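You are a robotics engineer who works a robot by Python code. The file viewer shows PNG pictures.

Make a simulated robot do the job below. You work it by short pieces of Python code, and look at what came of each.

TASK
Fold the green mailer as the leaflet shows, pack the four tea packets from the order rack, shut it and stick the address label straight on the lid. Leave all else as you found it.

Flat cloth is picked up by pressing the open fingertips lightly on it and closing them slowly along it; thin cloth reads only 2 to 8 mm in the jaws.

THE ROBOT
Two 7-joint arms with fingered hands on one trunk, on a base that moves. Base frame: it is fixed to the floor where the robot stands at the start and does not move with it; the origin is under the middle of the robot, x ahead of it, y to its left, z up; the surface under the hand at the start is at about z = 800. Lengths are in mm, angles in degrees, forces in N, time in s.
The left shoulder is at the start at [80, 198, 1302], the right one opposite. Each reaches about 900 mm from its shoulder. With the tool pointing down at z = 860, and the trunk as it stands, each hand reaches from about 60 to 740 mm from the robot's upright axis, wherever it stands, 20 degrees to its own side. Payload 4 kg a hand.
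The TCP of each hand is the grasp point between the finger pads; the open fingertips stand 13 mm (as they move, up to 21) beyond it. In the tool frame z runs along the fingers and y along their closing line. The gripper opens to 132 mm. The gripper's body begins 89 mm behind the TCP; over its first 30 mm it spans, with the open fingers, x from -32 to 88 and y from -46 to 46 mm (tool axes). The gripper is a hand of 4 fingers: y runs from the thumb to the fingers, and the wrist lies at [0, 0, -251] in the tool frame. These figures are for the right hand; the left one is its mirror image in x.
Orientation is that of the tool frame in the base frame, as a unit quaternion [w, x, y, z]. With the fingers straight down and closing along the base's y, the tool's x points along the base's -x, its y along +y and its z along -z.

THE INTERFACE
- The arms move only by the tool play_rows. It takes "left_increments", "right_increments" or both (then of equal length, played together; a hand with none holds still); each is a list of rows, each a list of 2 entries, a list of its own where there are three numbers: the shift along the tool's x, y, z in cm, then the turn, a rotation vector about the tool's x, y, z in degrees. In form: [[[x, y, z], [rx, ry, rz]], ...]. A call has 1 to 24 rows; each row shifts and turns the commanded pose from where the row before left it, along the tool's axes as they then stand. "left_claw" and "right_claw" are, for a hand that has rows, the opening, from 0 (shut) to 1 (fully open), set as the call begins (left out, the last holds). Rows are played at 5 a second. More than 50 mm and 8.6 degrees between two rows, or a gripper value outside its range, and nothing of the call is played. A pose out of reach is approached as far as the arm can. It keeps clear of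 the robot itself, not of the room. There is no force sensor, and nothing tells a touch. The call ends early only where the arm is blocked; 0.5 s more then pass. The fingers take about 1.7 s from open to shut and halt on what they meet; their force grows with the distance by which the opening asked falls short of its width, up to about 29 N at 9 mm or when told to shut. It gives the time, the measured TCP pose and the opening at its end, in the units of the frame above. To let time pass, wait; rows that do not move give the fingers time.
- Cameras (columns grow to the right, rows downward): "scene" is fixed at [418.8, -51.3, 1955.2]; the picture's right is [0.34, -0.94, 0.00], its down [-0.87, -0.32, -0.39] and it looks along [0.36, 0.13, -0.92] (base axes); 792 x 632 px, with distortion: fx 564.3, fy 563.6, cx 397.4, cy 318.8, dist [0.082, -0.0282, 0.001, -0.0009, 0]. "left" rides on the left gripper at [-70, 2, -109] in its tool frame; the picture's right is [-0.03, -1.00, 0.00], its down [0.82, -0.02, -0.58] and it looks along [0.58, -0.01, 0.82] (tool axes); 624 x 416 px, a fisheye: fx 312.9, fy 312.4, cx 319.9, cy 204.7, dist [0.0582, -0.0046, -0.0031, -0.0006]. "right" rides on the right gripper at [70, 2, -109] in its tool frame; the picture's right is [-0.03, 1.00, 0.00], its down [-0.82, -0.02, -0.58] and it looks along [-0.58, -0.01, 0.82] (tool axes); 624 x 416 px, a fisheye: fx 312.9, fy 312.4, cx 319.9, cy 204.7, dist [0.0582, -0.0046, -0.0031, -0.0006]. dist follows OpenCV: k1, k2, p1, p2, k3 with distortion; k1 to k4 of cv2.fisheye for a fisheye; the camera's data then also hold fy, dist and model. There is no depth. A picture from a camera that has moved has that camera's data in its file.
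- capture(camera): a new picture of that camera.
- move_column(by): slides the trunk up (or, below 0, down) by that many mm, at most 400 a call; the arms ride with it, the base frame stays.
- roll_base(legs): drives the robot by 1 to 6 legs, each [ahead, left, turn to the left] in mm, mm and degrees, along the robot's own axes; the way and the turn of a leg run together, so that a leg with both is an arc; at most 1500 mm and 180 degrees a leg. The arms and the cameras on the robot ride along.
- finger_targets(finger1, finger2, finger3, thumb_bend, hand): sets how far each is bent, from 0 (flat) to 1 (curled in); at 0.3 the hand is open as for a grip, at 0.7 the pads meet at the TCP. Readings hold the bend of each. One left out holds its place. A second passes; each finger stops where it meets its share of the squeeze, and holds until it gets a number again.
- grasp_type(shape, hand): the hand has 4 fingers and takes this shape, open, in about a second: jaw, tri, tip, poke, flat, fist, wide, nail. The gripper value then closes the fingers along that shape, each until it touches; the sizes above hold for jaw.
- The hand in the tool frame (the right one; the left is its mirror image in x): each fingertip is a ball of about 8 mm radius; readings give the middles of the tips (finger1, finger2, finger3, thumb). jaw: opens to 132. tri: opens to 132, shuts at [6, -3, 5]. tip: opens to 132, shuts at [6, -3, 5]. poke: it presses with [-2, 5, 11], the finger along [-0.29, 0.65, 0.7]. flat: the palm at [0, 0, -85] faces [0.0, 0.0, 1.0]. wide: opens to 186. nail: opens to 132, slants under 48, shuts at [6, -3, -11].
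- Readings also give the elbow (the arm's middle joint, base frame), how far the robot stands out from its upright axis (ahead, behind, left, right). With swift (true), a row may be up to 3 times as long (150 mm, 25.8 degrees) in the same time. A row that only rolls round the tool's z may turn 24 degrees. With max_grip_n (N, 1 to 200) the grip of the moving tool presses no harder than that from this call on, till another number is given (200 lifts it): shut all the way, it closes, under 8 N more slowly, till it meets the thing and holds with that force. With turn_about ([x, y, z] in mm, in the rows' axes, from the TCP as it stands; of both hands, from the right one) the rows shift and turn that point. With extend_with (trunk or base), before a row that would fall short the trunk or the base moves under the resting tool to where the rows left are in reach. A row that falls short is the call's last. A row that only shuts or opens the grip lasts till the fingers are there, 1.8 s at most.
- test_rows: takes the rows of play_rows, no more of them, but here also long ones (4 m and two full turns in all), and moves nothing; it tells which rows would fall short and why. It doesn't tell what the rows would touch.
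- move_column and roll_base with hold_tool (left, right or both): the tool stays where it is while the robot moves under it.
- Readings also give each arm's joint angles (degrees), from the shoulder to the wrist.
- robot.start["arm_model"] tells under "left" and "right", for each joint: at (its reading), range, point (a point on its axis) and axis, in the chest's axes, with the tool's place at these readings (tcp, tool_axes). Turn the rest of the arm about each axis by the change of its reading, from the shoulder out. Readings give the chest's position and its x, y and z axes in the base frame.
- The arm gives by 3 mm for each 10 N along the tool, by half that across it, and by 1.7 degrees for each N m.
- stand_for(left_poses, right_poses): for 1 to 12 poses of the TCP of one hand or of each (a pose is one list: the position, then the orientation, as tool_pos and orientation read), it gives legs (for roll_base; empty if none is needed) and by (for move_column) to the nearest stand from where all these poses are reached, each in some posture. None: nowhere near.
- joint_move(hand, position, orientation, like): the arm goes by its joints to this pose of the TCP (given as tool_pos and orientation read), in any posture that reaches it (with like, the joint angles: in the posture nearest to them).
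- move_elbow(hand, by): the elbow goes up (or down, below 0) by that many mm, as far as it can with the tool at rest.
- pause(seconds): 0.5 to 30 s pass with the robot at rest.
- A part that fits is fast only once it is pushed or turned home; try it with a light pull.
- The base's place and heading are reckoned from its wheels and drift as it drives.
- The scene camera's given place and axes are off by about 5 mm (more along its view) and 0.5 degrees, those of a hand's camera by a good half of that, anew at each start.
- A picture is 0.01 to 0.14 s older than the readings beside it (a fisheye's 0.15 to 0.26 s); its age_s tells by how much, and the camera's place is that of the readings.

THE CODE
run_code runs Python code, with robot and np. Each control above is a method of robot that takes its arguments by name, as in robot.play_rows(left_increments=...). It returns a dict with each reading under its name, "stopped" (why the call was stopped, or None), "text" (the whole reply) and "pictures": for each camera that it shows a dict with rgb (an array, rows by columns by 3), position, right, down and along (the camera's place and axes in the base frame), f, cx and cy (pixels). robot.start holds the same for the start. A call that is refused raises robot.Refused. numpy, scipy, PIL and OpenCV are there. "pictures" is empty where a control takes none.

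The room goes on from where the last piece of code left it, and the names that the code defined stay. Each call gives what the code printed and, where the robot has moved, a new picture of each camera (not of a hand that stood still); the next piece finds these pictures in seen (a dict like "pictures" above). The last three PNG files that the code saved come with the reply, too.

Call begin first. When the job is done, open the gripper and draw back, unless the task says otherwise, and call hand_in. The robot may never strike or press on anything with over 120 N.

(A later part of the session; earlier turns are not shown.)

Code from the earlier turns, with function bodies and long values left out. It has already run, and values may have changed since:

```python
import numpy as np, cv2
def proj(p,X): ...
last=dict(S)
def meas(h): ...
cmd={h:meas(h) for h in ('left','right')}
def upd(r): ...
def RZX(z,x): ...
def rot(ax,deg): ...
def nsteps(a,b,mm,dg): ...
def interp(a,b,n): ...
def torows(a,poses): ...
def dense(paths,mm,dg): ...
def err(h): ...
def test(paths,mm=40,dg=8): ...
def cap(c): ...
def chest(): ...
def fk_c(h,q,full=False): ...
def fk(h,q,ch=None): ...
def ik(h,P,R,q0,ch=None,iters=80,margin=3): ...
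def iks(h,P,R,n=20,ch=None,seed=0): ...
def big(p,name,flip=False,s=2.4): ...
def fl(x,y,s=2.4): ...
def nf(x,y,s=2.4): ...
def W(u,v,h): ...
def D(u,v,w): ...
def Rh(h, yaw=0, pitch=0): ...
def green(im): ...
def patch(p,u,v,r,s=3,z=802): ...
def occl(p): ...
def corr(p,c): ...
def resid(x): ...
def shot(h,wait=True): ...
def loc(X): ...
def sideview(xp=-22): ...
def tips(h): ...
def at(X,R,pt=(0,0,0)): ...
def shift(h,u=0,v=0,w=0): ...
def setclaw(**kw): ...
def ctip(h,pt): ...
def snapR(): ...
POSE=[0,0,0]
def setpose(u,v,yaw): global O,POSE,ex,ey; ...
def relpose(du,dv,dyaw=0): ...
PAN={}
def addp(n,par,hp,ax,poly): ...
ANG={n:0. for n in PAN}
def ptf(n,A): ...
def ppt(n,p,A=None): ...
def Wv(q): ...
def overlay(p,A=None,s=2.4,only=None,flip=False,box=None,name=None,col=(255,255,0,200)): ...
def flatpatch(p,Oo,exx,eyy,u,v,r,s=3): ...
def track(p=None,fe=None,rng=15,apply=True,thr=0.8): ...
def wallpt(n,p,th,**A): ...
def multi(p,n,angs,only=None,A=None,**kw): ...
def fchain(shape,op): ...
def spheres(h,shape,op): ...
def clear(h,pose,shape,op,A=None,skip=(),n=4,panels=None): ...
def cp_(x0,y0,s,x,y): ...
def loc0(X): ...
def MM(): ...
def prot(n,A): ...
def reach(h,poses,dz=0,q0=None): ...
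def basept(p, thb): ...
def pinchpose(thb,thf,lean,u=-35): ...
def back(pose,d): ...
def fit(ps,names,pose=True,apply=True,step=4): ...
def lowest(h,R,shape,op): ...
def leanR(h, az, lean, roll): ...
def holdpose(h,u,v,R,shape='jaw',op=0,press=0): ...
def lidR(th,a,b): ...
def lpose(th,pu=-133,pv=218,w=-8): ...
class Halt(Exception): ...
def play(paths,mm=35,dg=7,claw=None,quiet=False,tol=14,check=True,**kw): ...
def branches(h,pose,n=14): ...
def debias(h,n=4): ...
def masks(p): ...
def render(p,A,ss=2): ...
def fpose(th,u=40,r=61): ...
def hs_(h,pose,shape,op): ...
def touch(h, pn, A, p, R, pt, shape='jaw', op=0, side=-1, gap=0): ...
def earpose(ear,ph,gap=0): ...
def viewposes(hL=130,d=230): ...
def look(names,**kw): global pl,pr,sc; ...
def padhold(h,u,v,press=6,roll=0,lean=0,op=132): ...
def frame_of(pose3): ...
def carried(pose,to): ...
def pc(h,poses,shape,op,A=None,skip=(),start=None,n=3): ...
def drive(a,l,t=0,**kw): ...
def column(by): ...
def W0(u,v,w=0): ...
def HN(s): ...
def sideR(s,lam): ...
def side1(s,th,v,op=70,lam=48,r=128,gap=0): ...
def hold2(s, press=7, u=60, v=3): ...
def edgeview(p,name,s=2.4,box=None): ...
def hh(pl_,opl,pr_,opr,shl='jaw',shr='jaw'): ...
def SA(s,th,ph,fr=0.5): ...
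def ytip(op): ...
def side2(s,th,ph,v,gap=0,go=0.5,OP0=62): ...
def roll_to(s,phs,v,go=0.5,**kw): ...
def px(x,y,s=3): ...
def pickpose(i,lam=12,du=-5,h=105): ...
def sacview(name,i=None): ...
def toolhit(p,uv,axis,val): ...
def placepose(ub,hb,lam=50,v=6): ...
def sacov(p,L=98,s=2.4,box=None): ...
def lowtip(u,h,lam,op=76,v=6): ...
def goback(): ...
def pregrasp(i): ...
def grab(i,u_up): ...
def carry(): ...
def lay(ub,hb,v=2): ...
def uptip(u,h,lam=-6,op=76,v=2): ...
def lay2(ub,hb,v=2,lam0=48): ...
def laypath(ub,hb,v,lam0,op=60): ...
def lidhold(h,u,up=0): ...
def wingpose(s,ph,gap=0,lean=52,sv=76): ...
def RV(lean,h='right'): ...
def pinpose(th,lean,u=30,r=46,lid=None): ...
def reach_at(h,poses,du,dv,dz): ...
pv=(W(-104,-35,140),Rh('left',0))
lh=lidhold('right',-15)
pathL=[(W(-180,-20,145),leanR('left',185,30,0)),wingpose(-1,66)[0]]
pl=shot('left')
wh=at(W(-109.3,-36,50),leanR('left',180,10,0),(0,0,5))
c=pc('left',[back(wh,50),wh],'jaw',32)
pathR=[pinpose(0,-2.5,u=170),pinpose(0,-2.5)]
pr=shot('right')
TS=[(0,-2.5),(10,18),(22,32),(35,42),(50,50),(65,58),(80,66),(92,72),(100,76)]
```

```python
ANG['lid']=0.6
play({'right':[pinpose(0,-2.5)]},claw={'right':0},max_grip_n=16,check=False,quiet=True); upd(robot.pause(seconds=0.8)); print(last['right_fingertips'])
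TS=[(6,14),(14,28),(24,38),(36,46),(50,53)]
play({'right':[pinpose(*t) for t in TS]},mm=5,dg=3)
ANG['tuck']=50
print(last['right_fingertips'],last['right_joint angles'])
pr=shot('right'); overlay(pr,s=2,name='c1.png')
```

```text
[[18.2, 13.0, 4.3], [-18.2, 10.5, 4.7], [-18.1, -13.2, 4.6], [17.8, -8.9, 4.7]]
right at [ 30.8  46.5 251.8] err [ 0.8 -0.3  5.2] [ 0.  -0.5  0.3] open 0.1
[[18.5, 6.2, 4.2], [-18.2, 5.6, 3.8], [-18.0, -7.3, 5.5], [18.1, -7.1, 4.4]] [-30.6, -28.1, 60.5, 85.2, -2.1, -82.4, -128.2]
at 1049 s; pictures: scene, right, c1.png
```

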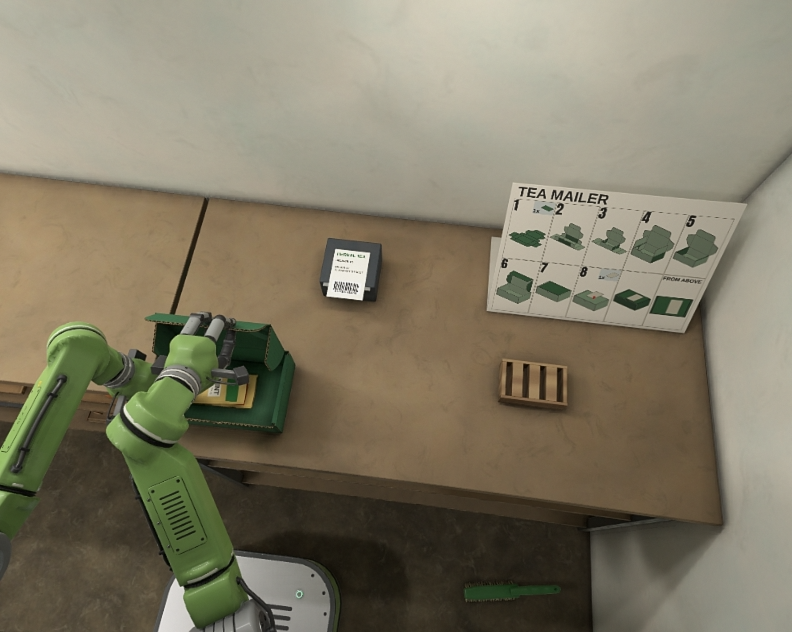

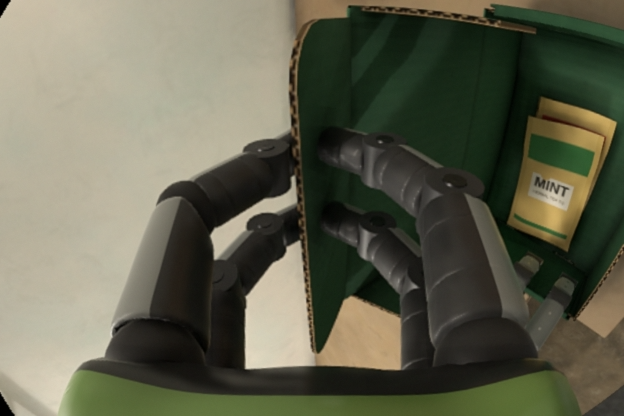

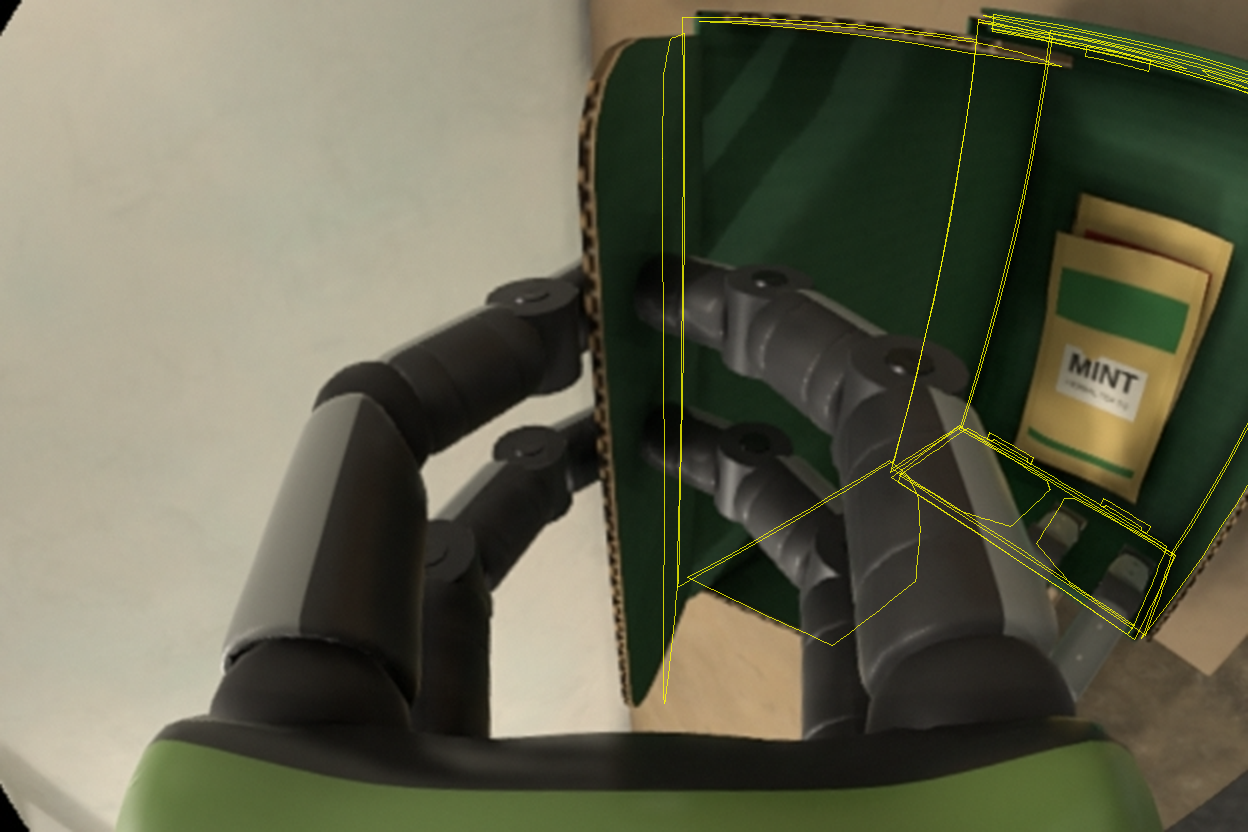

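```python
import inspect
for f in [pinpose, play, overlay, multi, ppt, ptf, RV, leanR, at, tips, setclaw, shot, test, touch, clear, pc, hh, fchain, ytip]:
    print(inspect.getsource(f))
print(ANG, POSE)
print(PAN)
```

```text
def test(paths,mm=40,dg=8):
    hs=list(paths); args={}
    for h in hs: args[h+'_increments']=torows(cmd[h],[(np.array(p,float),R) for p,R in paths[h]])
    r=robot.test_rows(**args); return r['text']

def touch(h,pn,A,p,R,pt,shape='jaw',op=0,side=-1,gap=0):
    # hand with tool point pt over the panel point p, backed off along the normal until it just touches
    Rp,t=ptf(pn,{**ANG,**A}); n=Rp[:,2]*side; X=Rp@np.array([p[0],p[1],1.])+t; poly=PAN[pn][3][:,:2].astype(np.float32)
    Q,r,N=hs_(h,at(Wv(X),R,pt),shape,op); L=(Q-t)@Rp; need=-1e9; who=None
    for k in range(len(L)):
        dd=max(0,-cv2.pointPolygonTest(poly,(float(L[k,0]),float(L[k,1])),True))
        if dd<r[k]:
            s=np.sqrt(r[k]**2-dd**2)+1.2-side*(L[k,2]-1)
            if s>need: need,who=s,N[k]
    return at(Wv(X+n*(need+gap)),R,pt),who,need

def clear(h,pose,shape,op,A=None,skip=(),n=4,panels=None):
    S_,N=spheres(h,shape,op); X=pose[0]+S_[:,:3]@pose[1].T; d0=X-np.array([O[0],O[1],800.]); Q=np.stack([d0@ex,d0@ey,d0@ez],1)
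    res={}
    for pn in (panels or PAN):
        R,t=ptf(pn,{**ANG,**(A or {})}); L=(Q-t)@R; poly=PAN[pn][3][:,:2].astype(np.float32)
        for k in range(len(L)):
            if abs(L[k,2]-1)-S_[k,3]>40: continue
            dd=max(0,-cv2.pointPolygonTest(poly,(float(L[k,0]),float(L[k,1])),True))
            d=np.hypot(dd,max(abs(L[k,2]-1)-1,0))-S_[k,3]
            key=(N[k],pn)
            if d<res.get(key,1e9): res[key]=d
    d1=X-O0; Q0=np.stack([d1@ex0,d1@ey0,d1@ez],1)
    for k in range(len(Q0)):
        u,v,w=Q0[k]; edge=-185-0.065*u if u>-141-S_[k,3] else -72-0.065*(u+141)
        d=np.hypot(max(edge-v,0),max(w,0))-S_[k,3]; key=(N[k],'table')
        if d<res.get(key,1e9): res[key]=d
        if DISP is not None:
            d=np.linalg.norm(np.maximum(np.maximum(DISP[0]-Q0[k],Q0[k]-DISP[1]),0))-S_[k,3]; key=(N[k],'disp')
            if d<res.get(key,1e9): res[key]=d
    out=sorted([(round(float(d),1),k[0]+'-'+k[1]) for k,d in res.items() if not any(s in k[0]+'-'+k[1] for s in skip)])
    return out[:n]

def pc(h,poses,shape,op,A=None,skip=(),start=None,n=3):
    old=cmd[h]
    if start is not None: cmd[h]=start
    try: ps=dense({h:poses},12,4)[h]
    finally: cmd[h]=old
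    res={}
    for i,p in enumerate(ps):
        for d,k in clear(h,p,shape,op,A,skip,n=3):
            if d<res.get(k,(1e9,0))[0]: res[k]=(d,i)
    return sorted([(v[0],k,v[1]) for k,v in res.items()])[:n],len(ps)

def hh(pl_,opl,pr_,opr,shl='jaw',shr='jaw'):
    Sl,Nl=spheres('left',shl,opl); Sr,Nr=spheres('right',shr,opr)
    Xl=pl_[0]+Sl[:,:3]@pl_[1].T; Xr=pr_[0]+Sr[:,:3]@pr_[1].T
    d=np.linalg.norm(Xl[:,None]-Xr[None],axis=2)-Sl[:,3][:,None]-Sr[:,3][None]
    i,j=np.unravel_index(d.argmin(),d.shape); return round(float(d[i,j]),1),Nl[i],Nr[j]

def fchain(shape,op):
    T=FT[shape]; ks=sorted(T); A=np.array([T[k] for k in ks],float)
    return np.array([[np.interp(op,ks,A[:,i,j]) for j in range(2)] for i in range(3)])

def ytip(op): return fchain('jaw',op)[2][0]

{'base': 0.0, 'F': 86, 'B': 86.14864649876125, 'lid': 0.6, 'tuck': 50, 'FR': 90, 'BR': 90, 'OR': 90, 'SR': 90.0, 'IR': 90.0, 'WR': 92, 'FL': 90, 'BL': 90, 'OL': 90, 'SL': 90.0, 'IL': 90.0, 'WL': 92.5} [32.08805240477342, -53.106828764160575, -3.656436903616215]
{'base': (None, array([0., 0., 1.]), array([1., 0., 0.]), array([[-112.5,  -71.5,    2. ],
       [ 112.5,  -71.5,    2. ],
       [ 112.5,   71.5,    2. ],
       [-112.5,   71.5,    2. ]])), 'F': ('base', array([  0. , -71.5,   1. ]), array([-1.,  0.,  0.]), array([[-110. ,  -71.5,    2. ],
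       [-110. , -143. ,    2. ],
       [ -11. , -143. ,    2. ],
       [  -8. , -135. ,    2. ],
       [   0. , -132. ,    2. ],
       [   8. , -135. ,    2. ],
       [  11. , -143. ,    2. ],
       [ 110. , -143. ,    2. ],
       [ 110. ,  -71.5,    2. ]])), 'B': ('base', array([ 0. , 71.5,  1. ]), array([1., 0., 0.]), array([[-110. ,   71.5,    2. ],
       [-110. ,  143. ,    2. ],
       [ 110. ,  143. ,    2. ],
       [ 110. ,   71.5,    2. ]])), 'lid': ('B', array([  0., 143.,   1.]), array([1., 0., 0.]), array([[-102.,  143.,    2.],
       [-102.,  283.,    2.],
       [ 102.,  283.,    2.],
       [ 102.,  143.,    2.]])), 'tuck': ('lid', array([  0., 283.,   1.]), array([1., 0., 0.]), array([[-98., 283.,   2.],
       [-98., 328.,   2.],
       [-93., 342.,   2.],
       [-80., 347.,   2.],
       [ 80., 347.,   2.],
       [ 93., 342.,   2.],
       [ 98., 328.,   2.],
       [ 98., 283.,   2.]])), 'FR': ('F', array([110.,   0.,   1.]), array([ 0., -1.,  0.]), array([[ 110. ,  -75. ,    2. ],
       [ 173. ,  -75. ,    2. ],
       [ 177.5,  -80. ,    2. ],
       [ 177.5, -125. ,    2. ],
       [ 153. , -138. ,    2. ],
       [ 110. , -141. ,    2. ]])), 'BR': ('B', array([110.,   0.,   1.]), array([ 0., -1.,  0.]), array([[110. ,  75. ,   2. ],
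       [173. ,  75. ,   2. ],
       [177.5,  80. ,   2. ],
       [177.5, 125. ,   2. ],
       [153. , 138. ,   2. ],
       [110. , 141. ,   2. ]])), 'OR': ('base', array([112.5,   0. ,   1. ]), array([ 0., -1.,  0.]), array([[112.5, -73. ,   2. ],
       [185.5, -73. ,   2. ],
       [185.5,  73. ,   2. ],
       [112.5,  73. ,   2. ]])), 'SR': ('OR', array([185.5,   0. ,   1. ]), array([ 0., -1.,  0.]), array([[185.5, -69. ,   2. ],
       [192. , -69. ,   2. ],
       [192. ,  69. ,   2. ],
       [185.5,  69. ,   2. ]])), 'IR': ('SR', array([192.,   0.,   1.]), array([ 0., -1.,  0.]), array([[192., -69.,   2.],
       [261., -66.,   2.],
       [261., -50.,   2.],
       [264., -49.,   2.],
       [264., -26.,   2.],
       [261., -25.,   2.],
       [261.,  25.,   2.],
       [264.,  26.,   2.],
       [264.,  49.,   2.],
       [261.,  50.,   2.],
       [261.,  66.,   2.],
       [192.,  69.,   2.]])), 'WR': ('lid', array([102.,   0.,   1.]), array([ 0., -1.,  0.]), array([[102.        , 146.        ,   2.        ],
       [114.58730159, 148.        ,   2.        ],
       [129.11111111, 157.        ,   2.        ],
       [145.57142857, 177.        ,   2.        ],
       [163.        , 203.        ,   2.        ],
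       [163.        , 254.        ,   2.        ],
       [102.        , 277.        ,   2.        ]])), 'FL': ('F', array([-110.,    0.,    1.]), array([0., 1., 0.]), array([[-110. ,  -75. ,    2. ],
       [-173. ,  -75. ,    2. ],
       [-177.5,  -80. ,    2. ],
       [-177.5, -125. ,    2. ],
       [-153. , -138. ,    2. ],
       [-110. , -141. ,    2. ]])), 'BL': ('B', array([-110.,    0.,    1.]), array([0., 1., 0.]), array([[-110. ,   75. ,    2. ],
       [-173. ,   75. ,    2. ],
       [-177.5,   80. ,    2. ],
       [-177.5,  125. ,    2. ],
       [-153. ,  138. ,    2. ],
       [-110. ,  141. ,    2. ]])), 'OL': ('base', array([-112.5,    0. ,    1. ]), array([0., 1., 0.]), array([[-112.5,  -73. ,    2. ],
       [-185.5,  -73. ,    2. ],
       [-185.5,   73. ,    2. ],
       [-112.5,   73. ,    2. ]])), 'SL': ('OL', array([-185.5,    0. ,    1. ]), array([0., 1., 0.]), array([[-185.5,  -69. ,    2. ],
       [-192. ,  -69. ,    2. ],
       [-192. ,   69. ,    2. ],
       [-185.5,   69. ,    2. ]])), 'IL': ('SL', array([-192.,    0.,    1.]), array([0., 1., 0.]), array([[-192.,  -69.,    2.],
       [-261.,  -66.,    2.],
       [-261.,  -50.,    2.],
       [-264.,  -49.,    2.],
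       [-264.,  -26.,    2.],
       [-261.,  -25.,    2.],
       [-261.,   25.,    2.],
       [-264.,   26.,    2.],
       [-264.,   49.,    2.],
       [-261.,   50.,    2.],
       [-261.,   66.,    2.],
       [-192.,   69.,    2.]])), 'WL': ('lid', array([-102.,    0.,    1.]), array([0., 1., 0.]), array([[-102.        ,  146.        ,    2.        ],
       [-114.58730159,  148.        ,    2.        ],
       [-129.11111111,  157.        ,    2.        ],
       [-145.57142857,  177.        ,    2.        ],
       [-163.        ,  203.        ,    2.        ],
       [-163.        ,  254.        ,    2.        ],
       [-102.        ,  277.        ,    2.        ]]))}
at 1049 s; pictures: none, as the robot has not moved
```

```python
ps=shot('scene'); pl=shot('left'); pr=shot('right')
print(tips('right')); print(tips('left'))
print(loc(meas('right')[0]), err('right'))
overlay(pl,{'tuck':35,'lid':2.5},s=2,only=['lid','tuck','B','WR','WL','F'],name='c1.png')
overlay(pr,{'tuck':35,'lid':2.5},s=2,only=['lid','tuck','B','WR','WL','F'],name='c2.png')
uv=proj(ps,W(0,0,100)); print(uv)
overlay(ps,{'tuck':35,'lid':2.5},s=3.5,only=['lid','tuck','B','WR','WL','F'],box=(uv[0]-150,uv[1]-150,uv[0]+150,uv[1]+130),name='c3.png')
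```

```text
[[ 49.3  46.3 243.9]
 [ 12.6  46.3 244.5]
 [ 12.8  55.3 253.9]
 [ 48.9  54.4 254.5]]
[[-100.   -55.    53. ]
 [-100.4  -18.9   51.9]
 [-118.9  -19.2   49.5]
 [-119.3  -54.8   50.1]]
[ 30.8  46.6 251.3] (array([ 0. , -0.8,  4.7]), array([-0. , -0.8,  0.1]))
[[220.29649516 377.17615164]]
Traceback (most recent call last):
  File "code167", line 7, in <module>
    overlay(ps,{'tuck':35,'lid':2.5},s=3.5,only=['lid','tuck','B','WR','WL','F'],box=(uv[0]-150,uv[1]-150,uv[0]+150,uv[1]+130),name='c3.png')
                                                                                                ~~^^^
IndexError: index 1 is out of bounds for axis 0 with size 1
at 1050 s; pictures: scene, c1.png, c2.png
```

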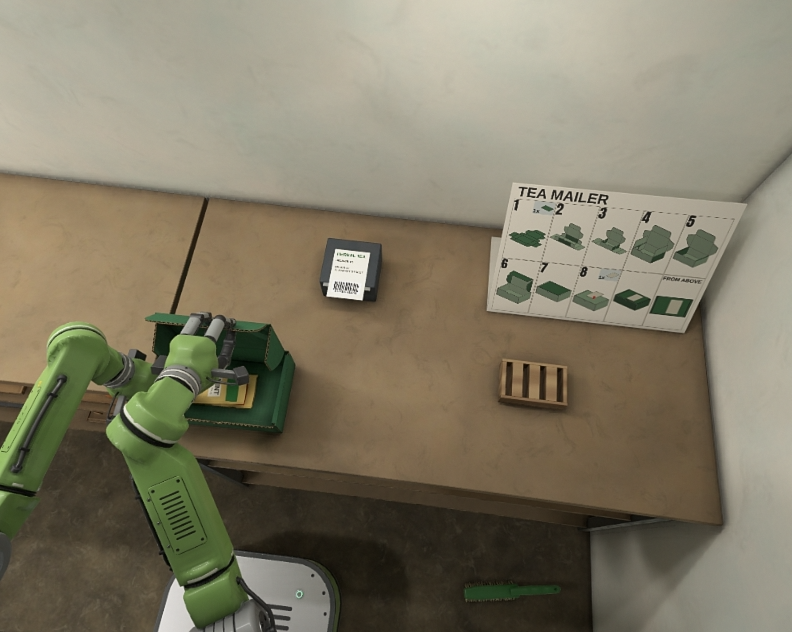

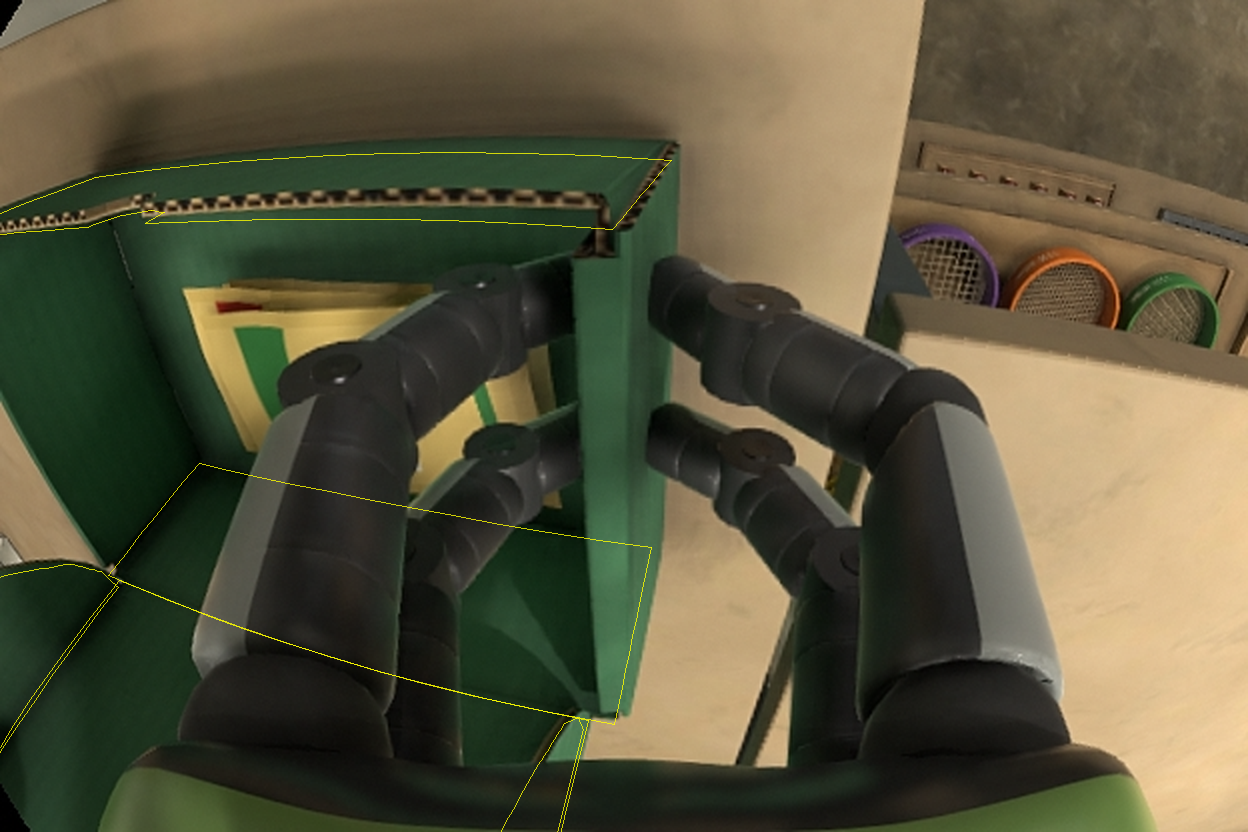

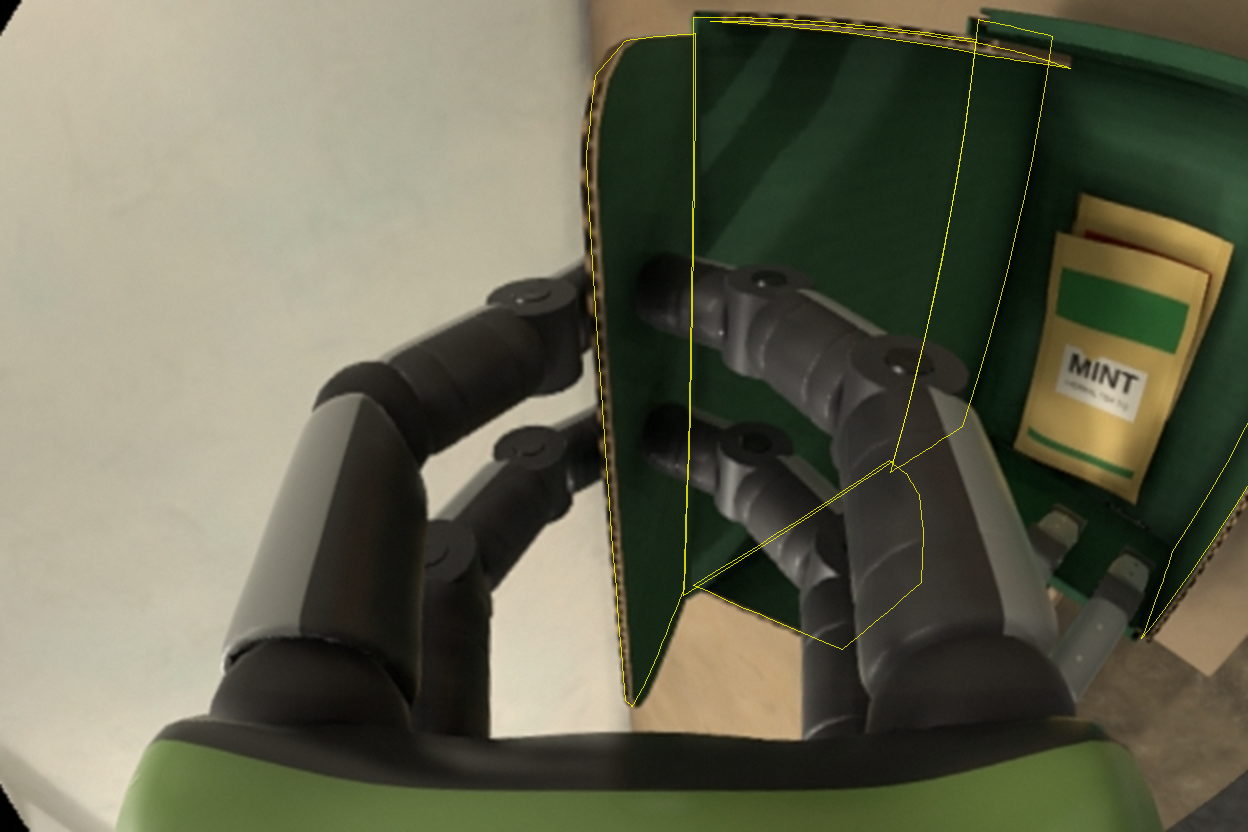

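```python
def pinstate():
    T=tips('right'); c=T.mean(0); top=ppt('lid',(0,283,1)); d=c-top
    print('pinch',c.round(1),'r',np.hypot(d[1],d[2]).round(1),'th(lid fixed)',(np.degrees(np.arctan2(-d[1],d[2]))+90-ANG['B']-ANG['lid']).round(1))
pinstate()
play({'right':[pinpose(58,56),pinpose(65,58)]},mm=6,dg=2)
pr=shot('right'); pinstate(); print(err('right'),err('left'))
multi(pr,'tuck',[50,60,70],only=['tuck','lid','WL','WR'],A={'lid':2},s=2,name='c1.png')
```

```text
pinch [ 30.9  50.6 249.2] r 50.1 th(lid fixed) 45.5
right at [ 30.7  39.1 242. ] err [ 0.7 -0.4  5.5] [-0.  -0.6  0.2] open 0.1
pinch [ 30.6  43.  238.7] r 49.0 th(lid fixed) 60.4
(array([ 0. , -0.7,  5.2]), array([-0.1, -0.7,  0.1])) (array([-0.9,  0.2,  0.2]), array([ 0.1, -0. , -0.2]))
at 1052 s; pictures: scene, right, c1.png
```

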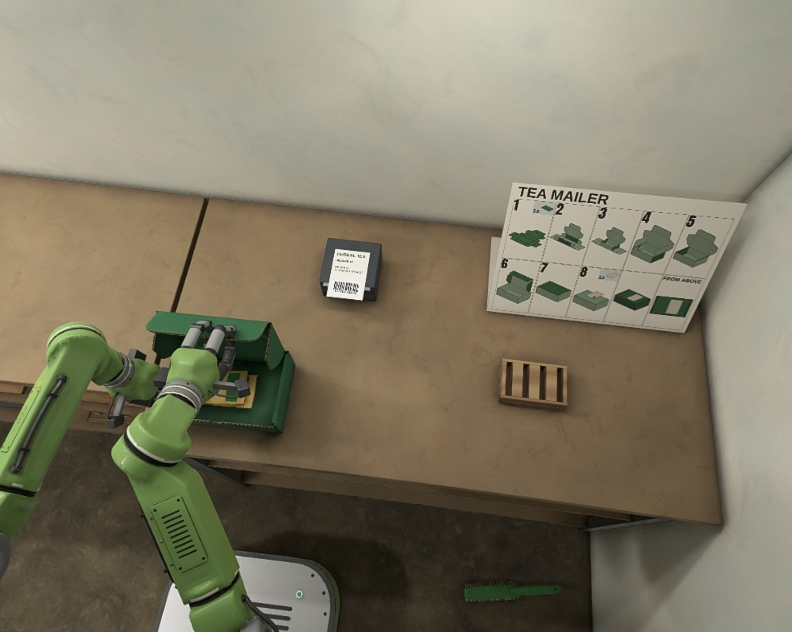

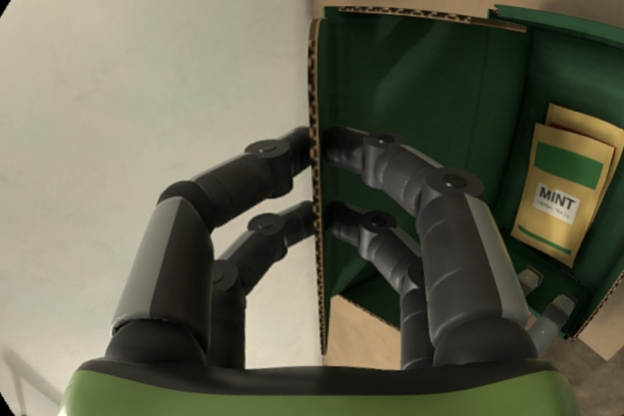

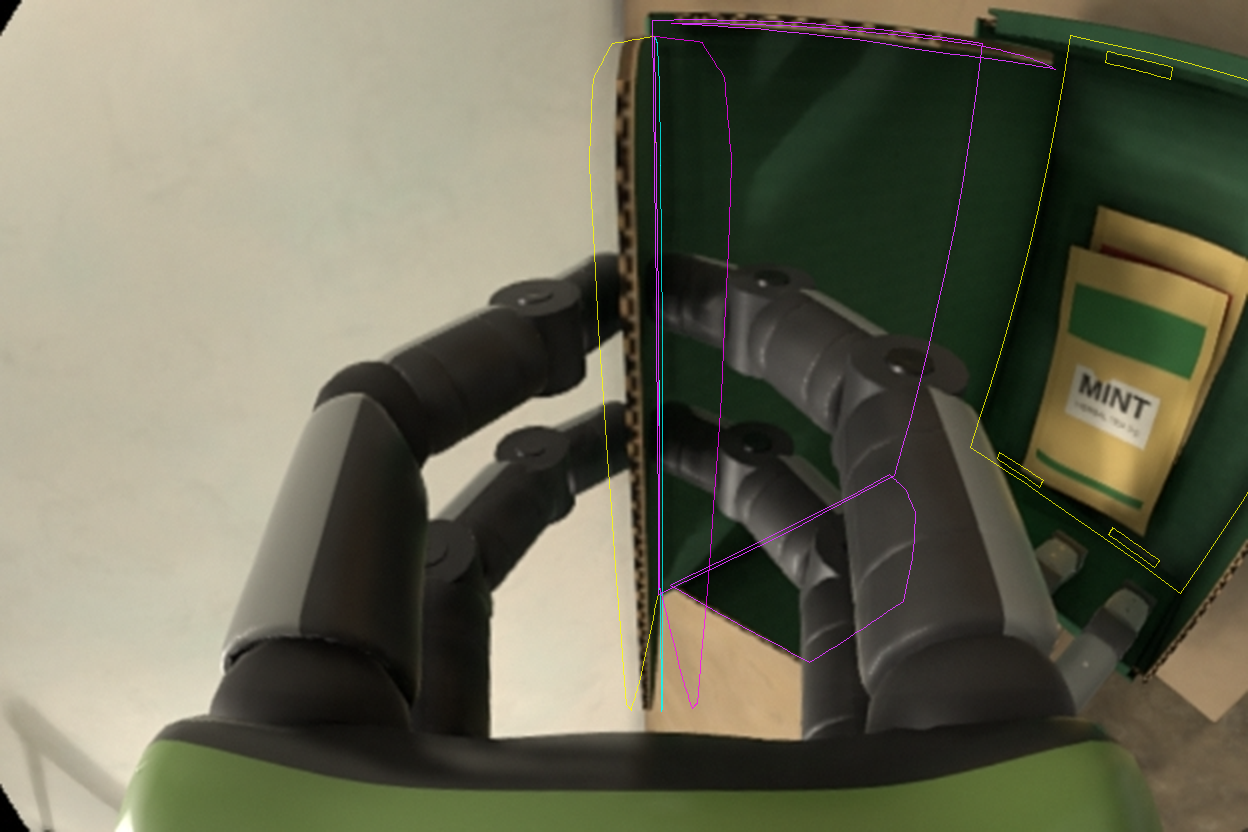

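```python
play({'right':[pinpose(72,62),pinpose(80,66),pinpose(86,69),pinpose(92,72)]},mm=6,dg=2)
pr=shot('right'); pinstate(); print(err('right'),err('left'))
multi(pr,'tuck',[75,85,95],only=['tuck','lid','WL','WR'],A={'lid':2},s=2,name='c1.png')
```

```text
right at [ 30.9  33.  217.2] err [ 0.9 -0.5  2.5] [-0.2 -0.8  0.3] open 0.1
pinch [ 30.5  37.  214.9] r 47.3 th(lid fixed) 89.9
(array([-0.4, -1. ,  2.5]), array([-0.2, -0.8,  0.3])) (array([-0.9,  0.1,  0.3]), array([ 0.1, -0. , -0.2]))
at 1054 s; pictures: scene, right, c1.png
```

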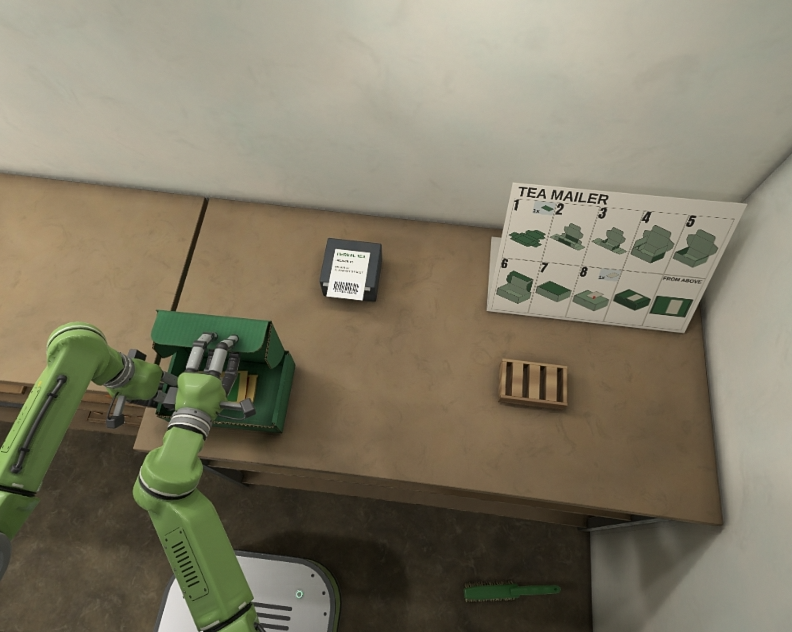

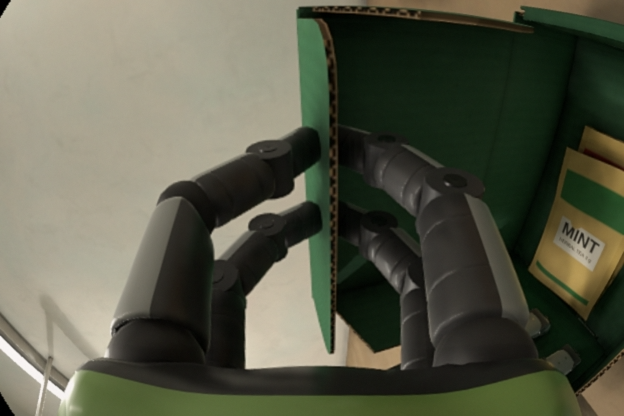

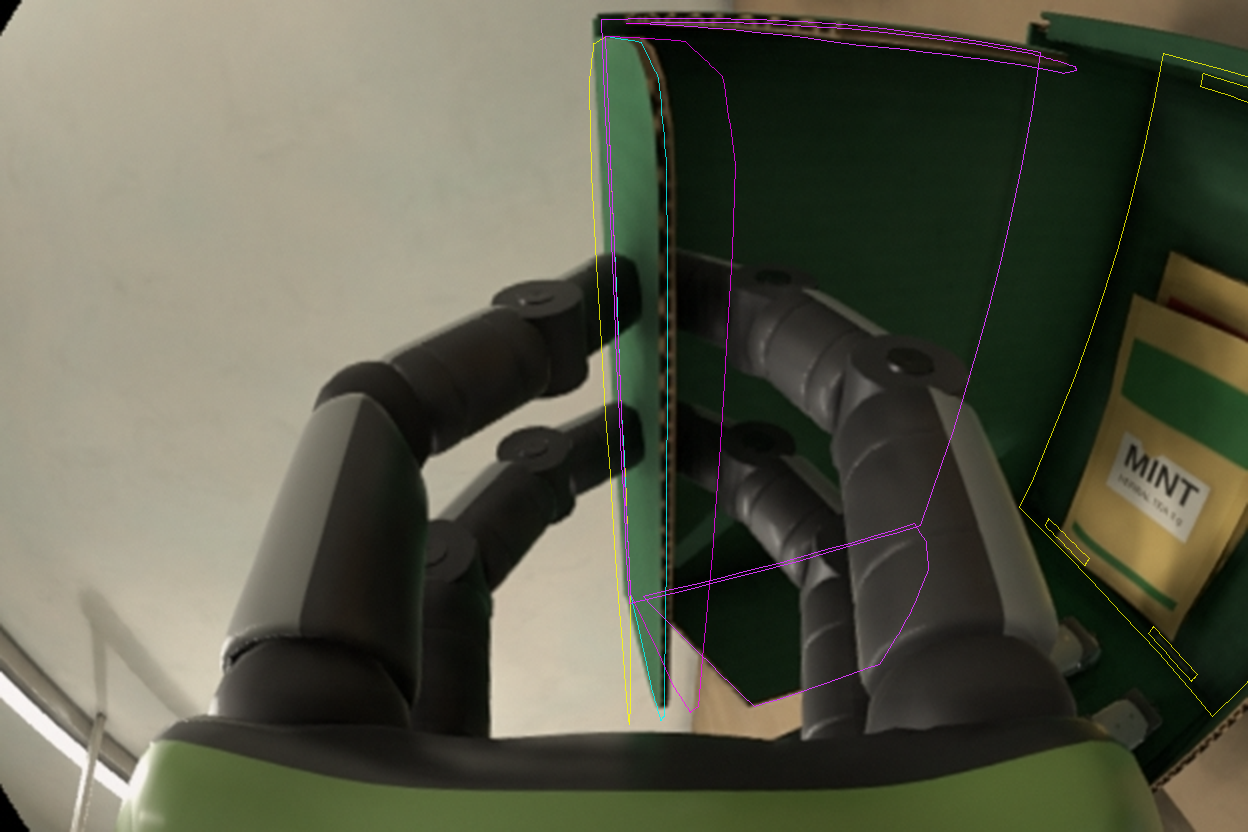

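```python
play({'right':[pinpose(97,75),pinpose(101,77)]},mm=5,dg=2)
pr=shot('right'); pinstate()
multi(pr,'tuck',[90,95,100],only=['tuck','lid','WL','WR'],A={'lid':2},s=2,name='c1.png')
play({'right':[pinpose(90,73,r=47),pinpose(80,69,r=47),pinpose(70,65,r=47)]},mm=6,dg=2)
pr=shot('right'); pinstate()
multi(pr,'tuck',[55,65,75],only=['tuck','lid','WL','WR'],A={'lid':2},s=2,name='c2.png')
```

```text
right at [ 30.9  32.9 210.8] err [ 0.9 -0.8  3.8] [-0.2 -0.3  0.2] open 0.1
pinch [ 30.5  37.3 208.8] r 47.1 th(lid fixed) 97.3
right at [ 30.4  35.2 233.4] err [ 0.4 -1.3  0.6] [-0.4  0.1  0.2] open 0.1
pinch [ 30.   39.3 231.3] r 48.9 th(lid fixed) 70.1
at 1059 s; pictures: scene, right, c1.png, c2.png
```

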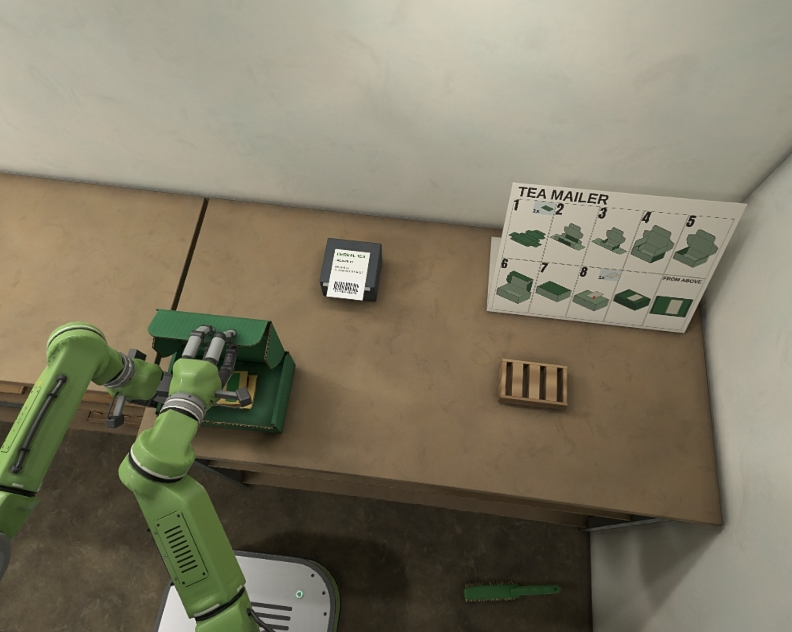

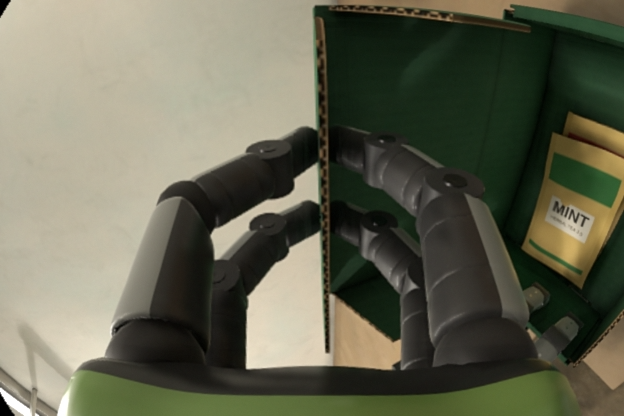

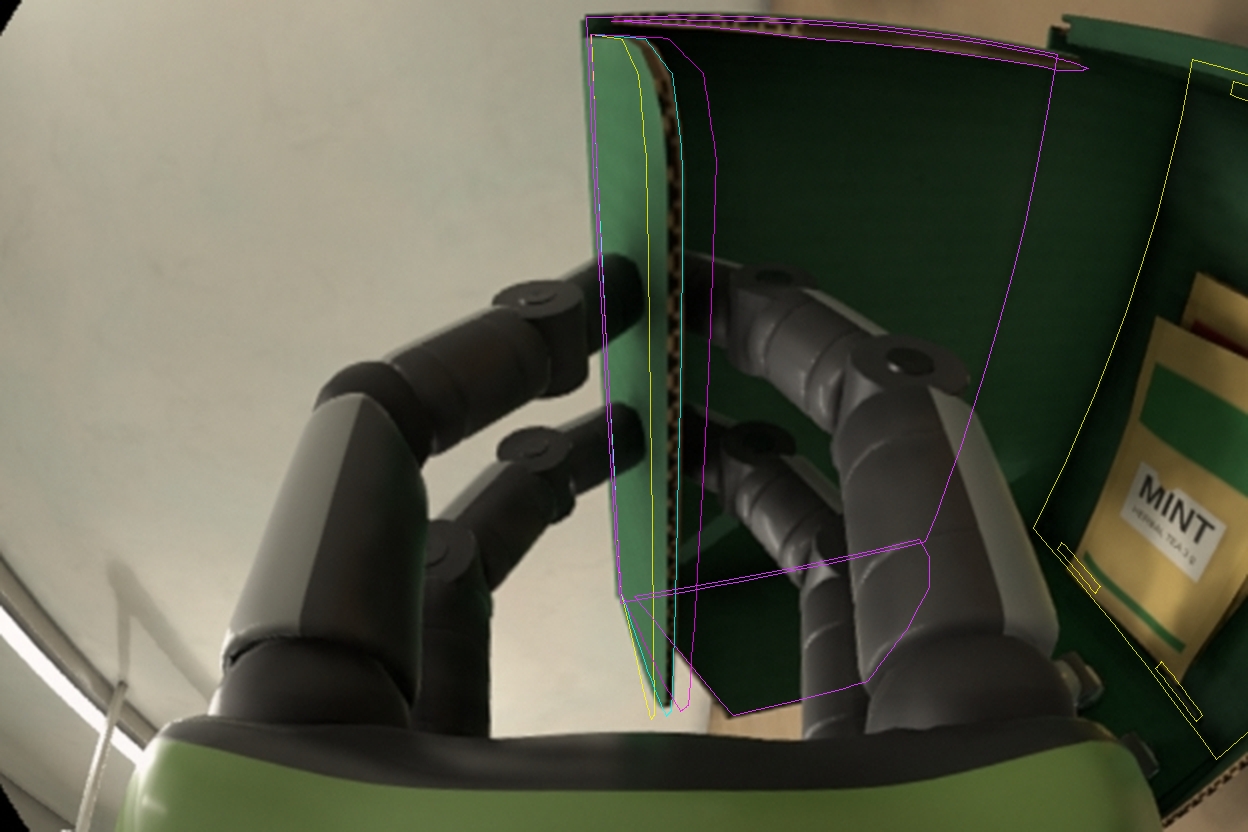

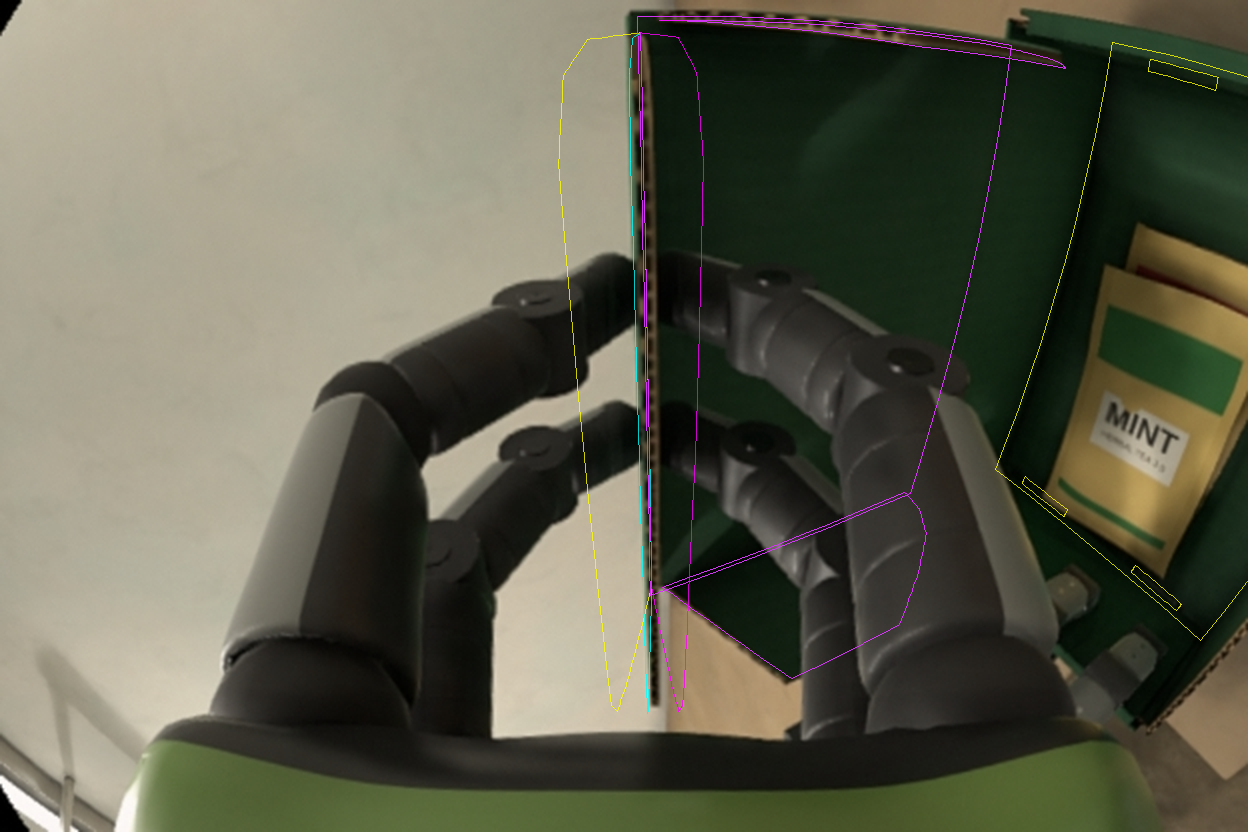

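```python
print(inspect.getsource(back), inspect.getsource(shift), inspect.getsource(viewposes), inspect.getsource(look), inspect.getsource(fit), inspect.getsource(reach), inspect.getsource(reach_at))
play({'right':[cmd['right']]},claw={'right':50/132},max_grip_n=200,quiet=True)
upd(robot.pause(seconds=0.7))
P,R=cmd['right']
play({'right':[(P-R[:,2]*60,R)]},mm=15)
pr=shot('right')
multi(pr,'tuck',[55,65,75],only=['tuck','lid','WL','WR'],A={'lid':1},s=2,name='c1.png')
```

```text
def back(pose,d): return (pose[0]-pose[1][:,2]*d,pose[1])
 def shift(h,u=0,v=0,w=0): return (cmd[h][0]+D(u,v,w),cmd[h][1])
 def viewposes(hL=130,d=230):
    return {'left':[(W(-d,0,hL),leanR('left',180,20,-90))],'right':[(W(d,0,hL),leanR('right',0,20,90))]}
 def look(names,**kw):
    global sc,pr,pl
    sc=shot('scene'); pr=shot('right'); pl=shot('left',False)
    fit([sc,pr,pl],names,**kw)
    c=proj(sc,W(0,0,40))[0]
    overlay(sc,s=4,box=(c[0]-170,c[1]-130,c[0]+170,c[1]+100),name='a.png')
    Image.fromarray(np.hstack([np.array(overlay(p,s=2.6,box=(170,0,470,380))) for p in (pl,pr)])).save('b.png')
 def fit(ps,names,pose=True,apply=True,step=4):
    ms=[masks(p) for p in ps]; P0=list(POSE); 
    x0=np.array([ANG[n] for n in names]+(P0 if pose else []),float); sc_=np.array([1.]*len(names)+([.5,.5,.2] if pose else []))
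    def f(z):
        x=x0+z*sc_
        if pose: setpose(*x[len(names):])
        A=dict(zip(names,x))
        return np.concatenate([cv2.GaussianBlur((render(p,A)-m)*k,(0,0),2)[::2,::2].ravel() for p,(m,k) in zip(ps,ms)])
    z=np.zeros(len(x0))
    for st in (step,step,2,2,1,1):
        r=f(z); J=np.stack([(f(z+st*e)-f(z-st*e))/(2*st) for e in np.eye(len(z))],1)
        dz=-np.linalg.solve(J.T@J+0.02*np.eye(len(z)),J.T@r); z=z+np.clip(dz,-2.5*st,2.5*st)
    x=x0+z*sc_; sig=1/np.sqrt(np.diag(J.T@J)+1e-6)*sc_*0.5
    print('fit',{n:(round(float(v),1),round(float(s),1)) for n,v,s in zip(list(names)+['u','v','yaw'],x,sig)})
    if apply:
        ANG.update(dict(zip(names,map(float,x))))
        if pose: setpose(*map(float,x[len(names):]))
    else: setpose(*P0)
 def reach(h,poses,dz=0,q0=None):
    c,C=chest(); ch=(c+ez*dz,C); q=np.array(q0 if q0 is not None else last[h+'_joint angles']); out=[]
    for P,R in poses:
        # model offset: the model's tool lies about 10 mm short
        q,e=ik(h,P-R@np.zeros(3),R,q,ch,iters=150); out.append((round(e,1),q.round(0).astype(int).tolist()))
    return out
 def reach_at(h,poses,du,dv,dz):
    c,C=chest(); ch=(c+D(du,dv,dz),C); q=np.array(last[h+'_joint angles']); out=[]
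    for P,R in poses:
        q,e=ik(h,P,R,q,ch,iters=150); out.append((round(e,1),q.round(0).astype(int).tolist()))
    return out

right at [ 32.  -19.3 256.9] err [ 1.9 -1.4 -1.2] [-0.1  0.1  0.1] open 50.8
at 1063 s; pictures: scene, right, c1.png
```

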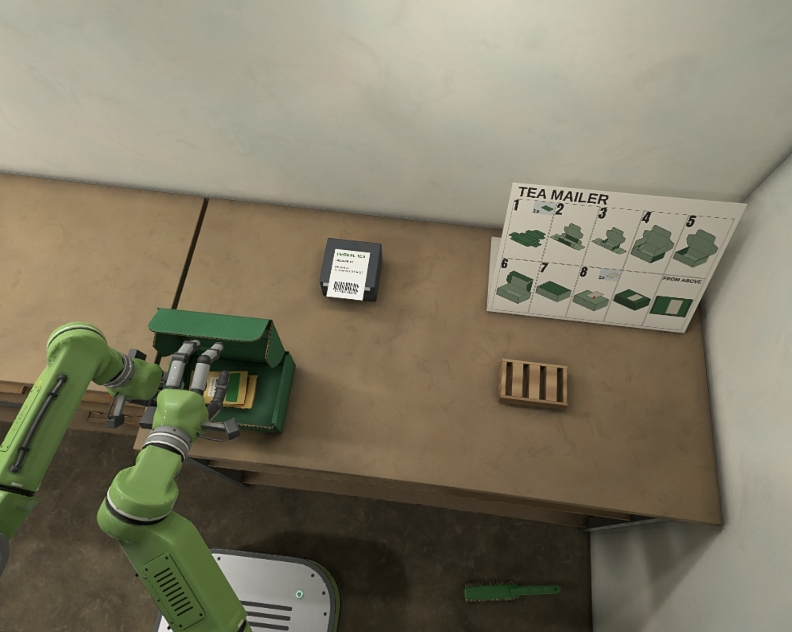

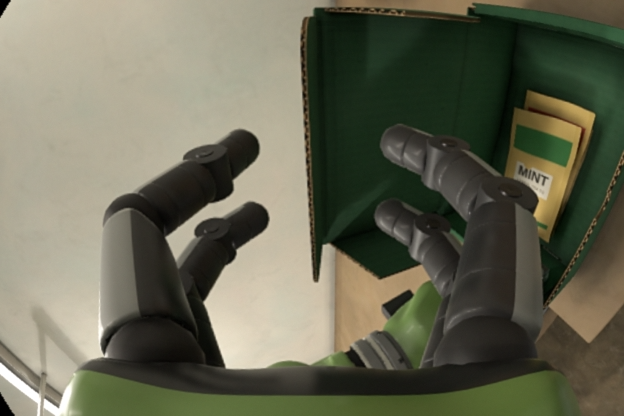

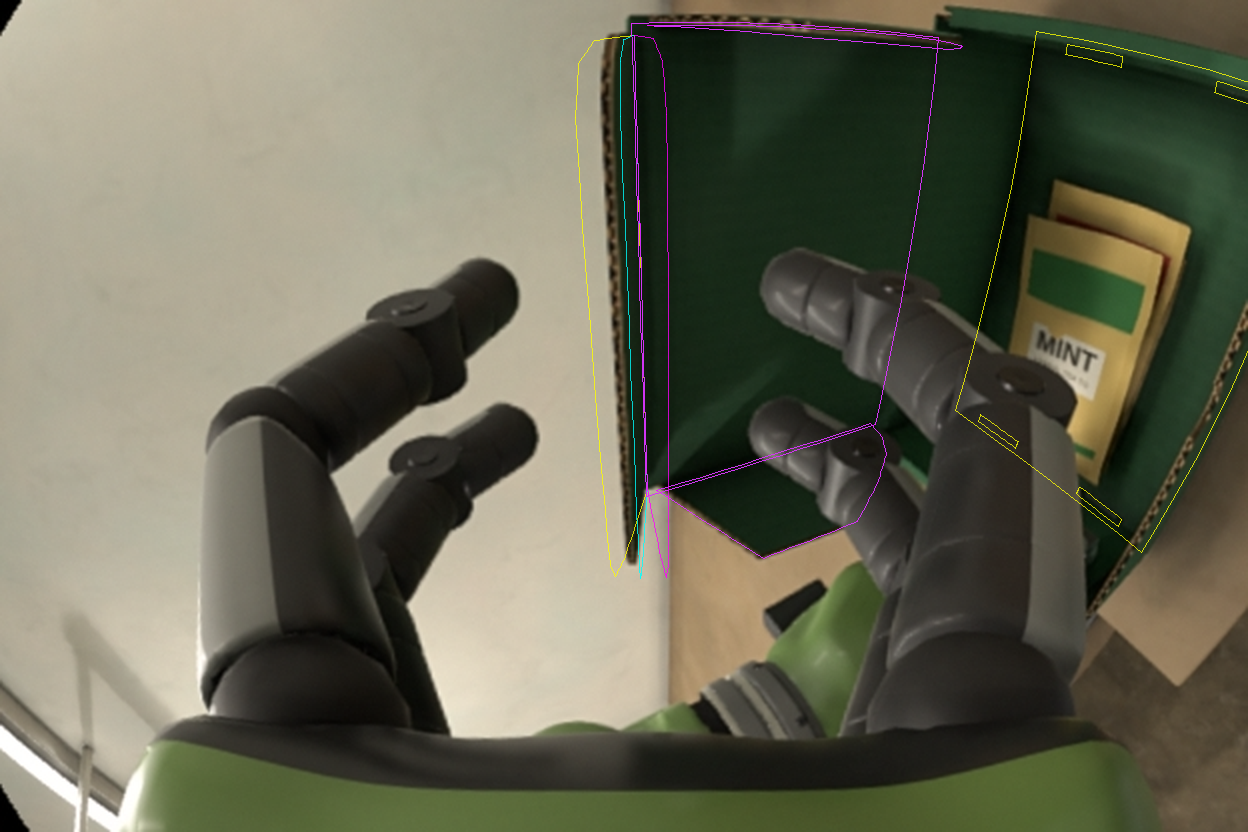

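```python
ANG['tuck']=62; ANG['lid']=1
setclaw(left=26/132); upd(robot.pause(seconds=0.7))
Pl,Rl=cmd['left']
vp=viewposes(150,230)
pL=[(Pl+D(0,0,45),Rl),(Pl+D(-60,0,75),Rl),vp['left'][0]]
print(pc('left',pL,'jaw',26))
Pr,Rr=cmd['right']
pR=[(Pr+D(60,-20,0),Rr),(W(190,-30,230),RV(30)),vp['right'][0]]
print(pc('right',pR,'jaw',50))
print(test({'left':pL})); print(test({'right':pR}))
```

```text
([(7.4, 'f1tip-IL', 0), (7.4, 'f2tip-IL', 0), (7.5, 'f3tip-OL', 0)], 33)
([(42.9, 'f3tip-tuck', 0), (42.9, 'thtip-tuck', 0), (49.4, 'f3c-tuck', 0)], 24)
every row is in reach
left fingertips at the last pose, as now bent (base frame): [[536.0, 612.0, 939.0], [543.0, 579.0, 951.0], [584.0, 589.0, 951.0], [576.0, 622.0, 939.0]]
every row is in reach
right fingertips at the last pose, as now bent (base frame): [[635.0, 131.0, 939.0], [628.0, 164.0, 951.0], [692.0, 179.0, 951.0], [700.0, 146.0, 939.0]]
at 1065 s; pictures: scene, left
```

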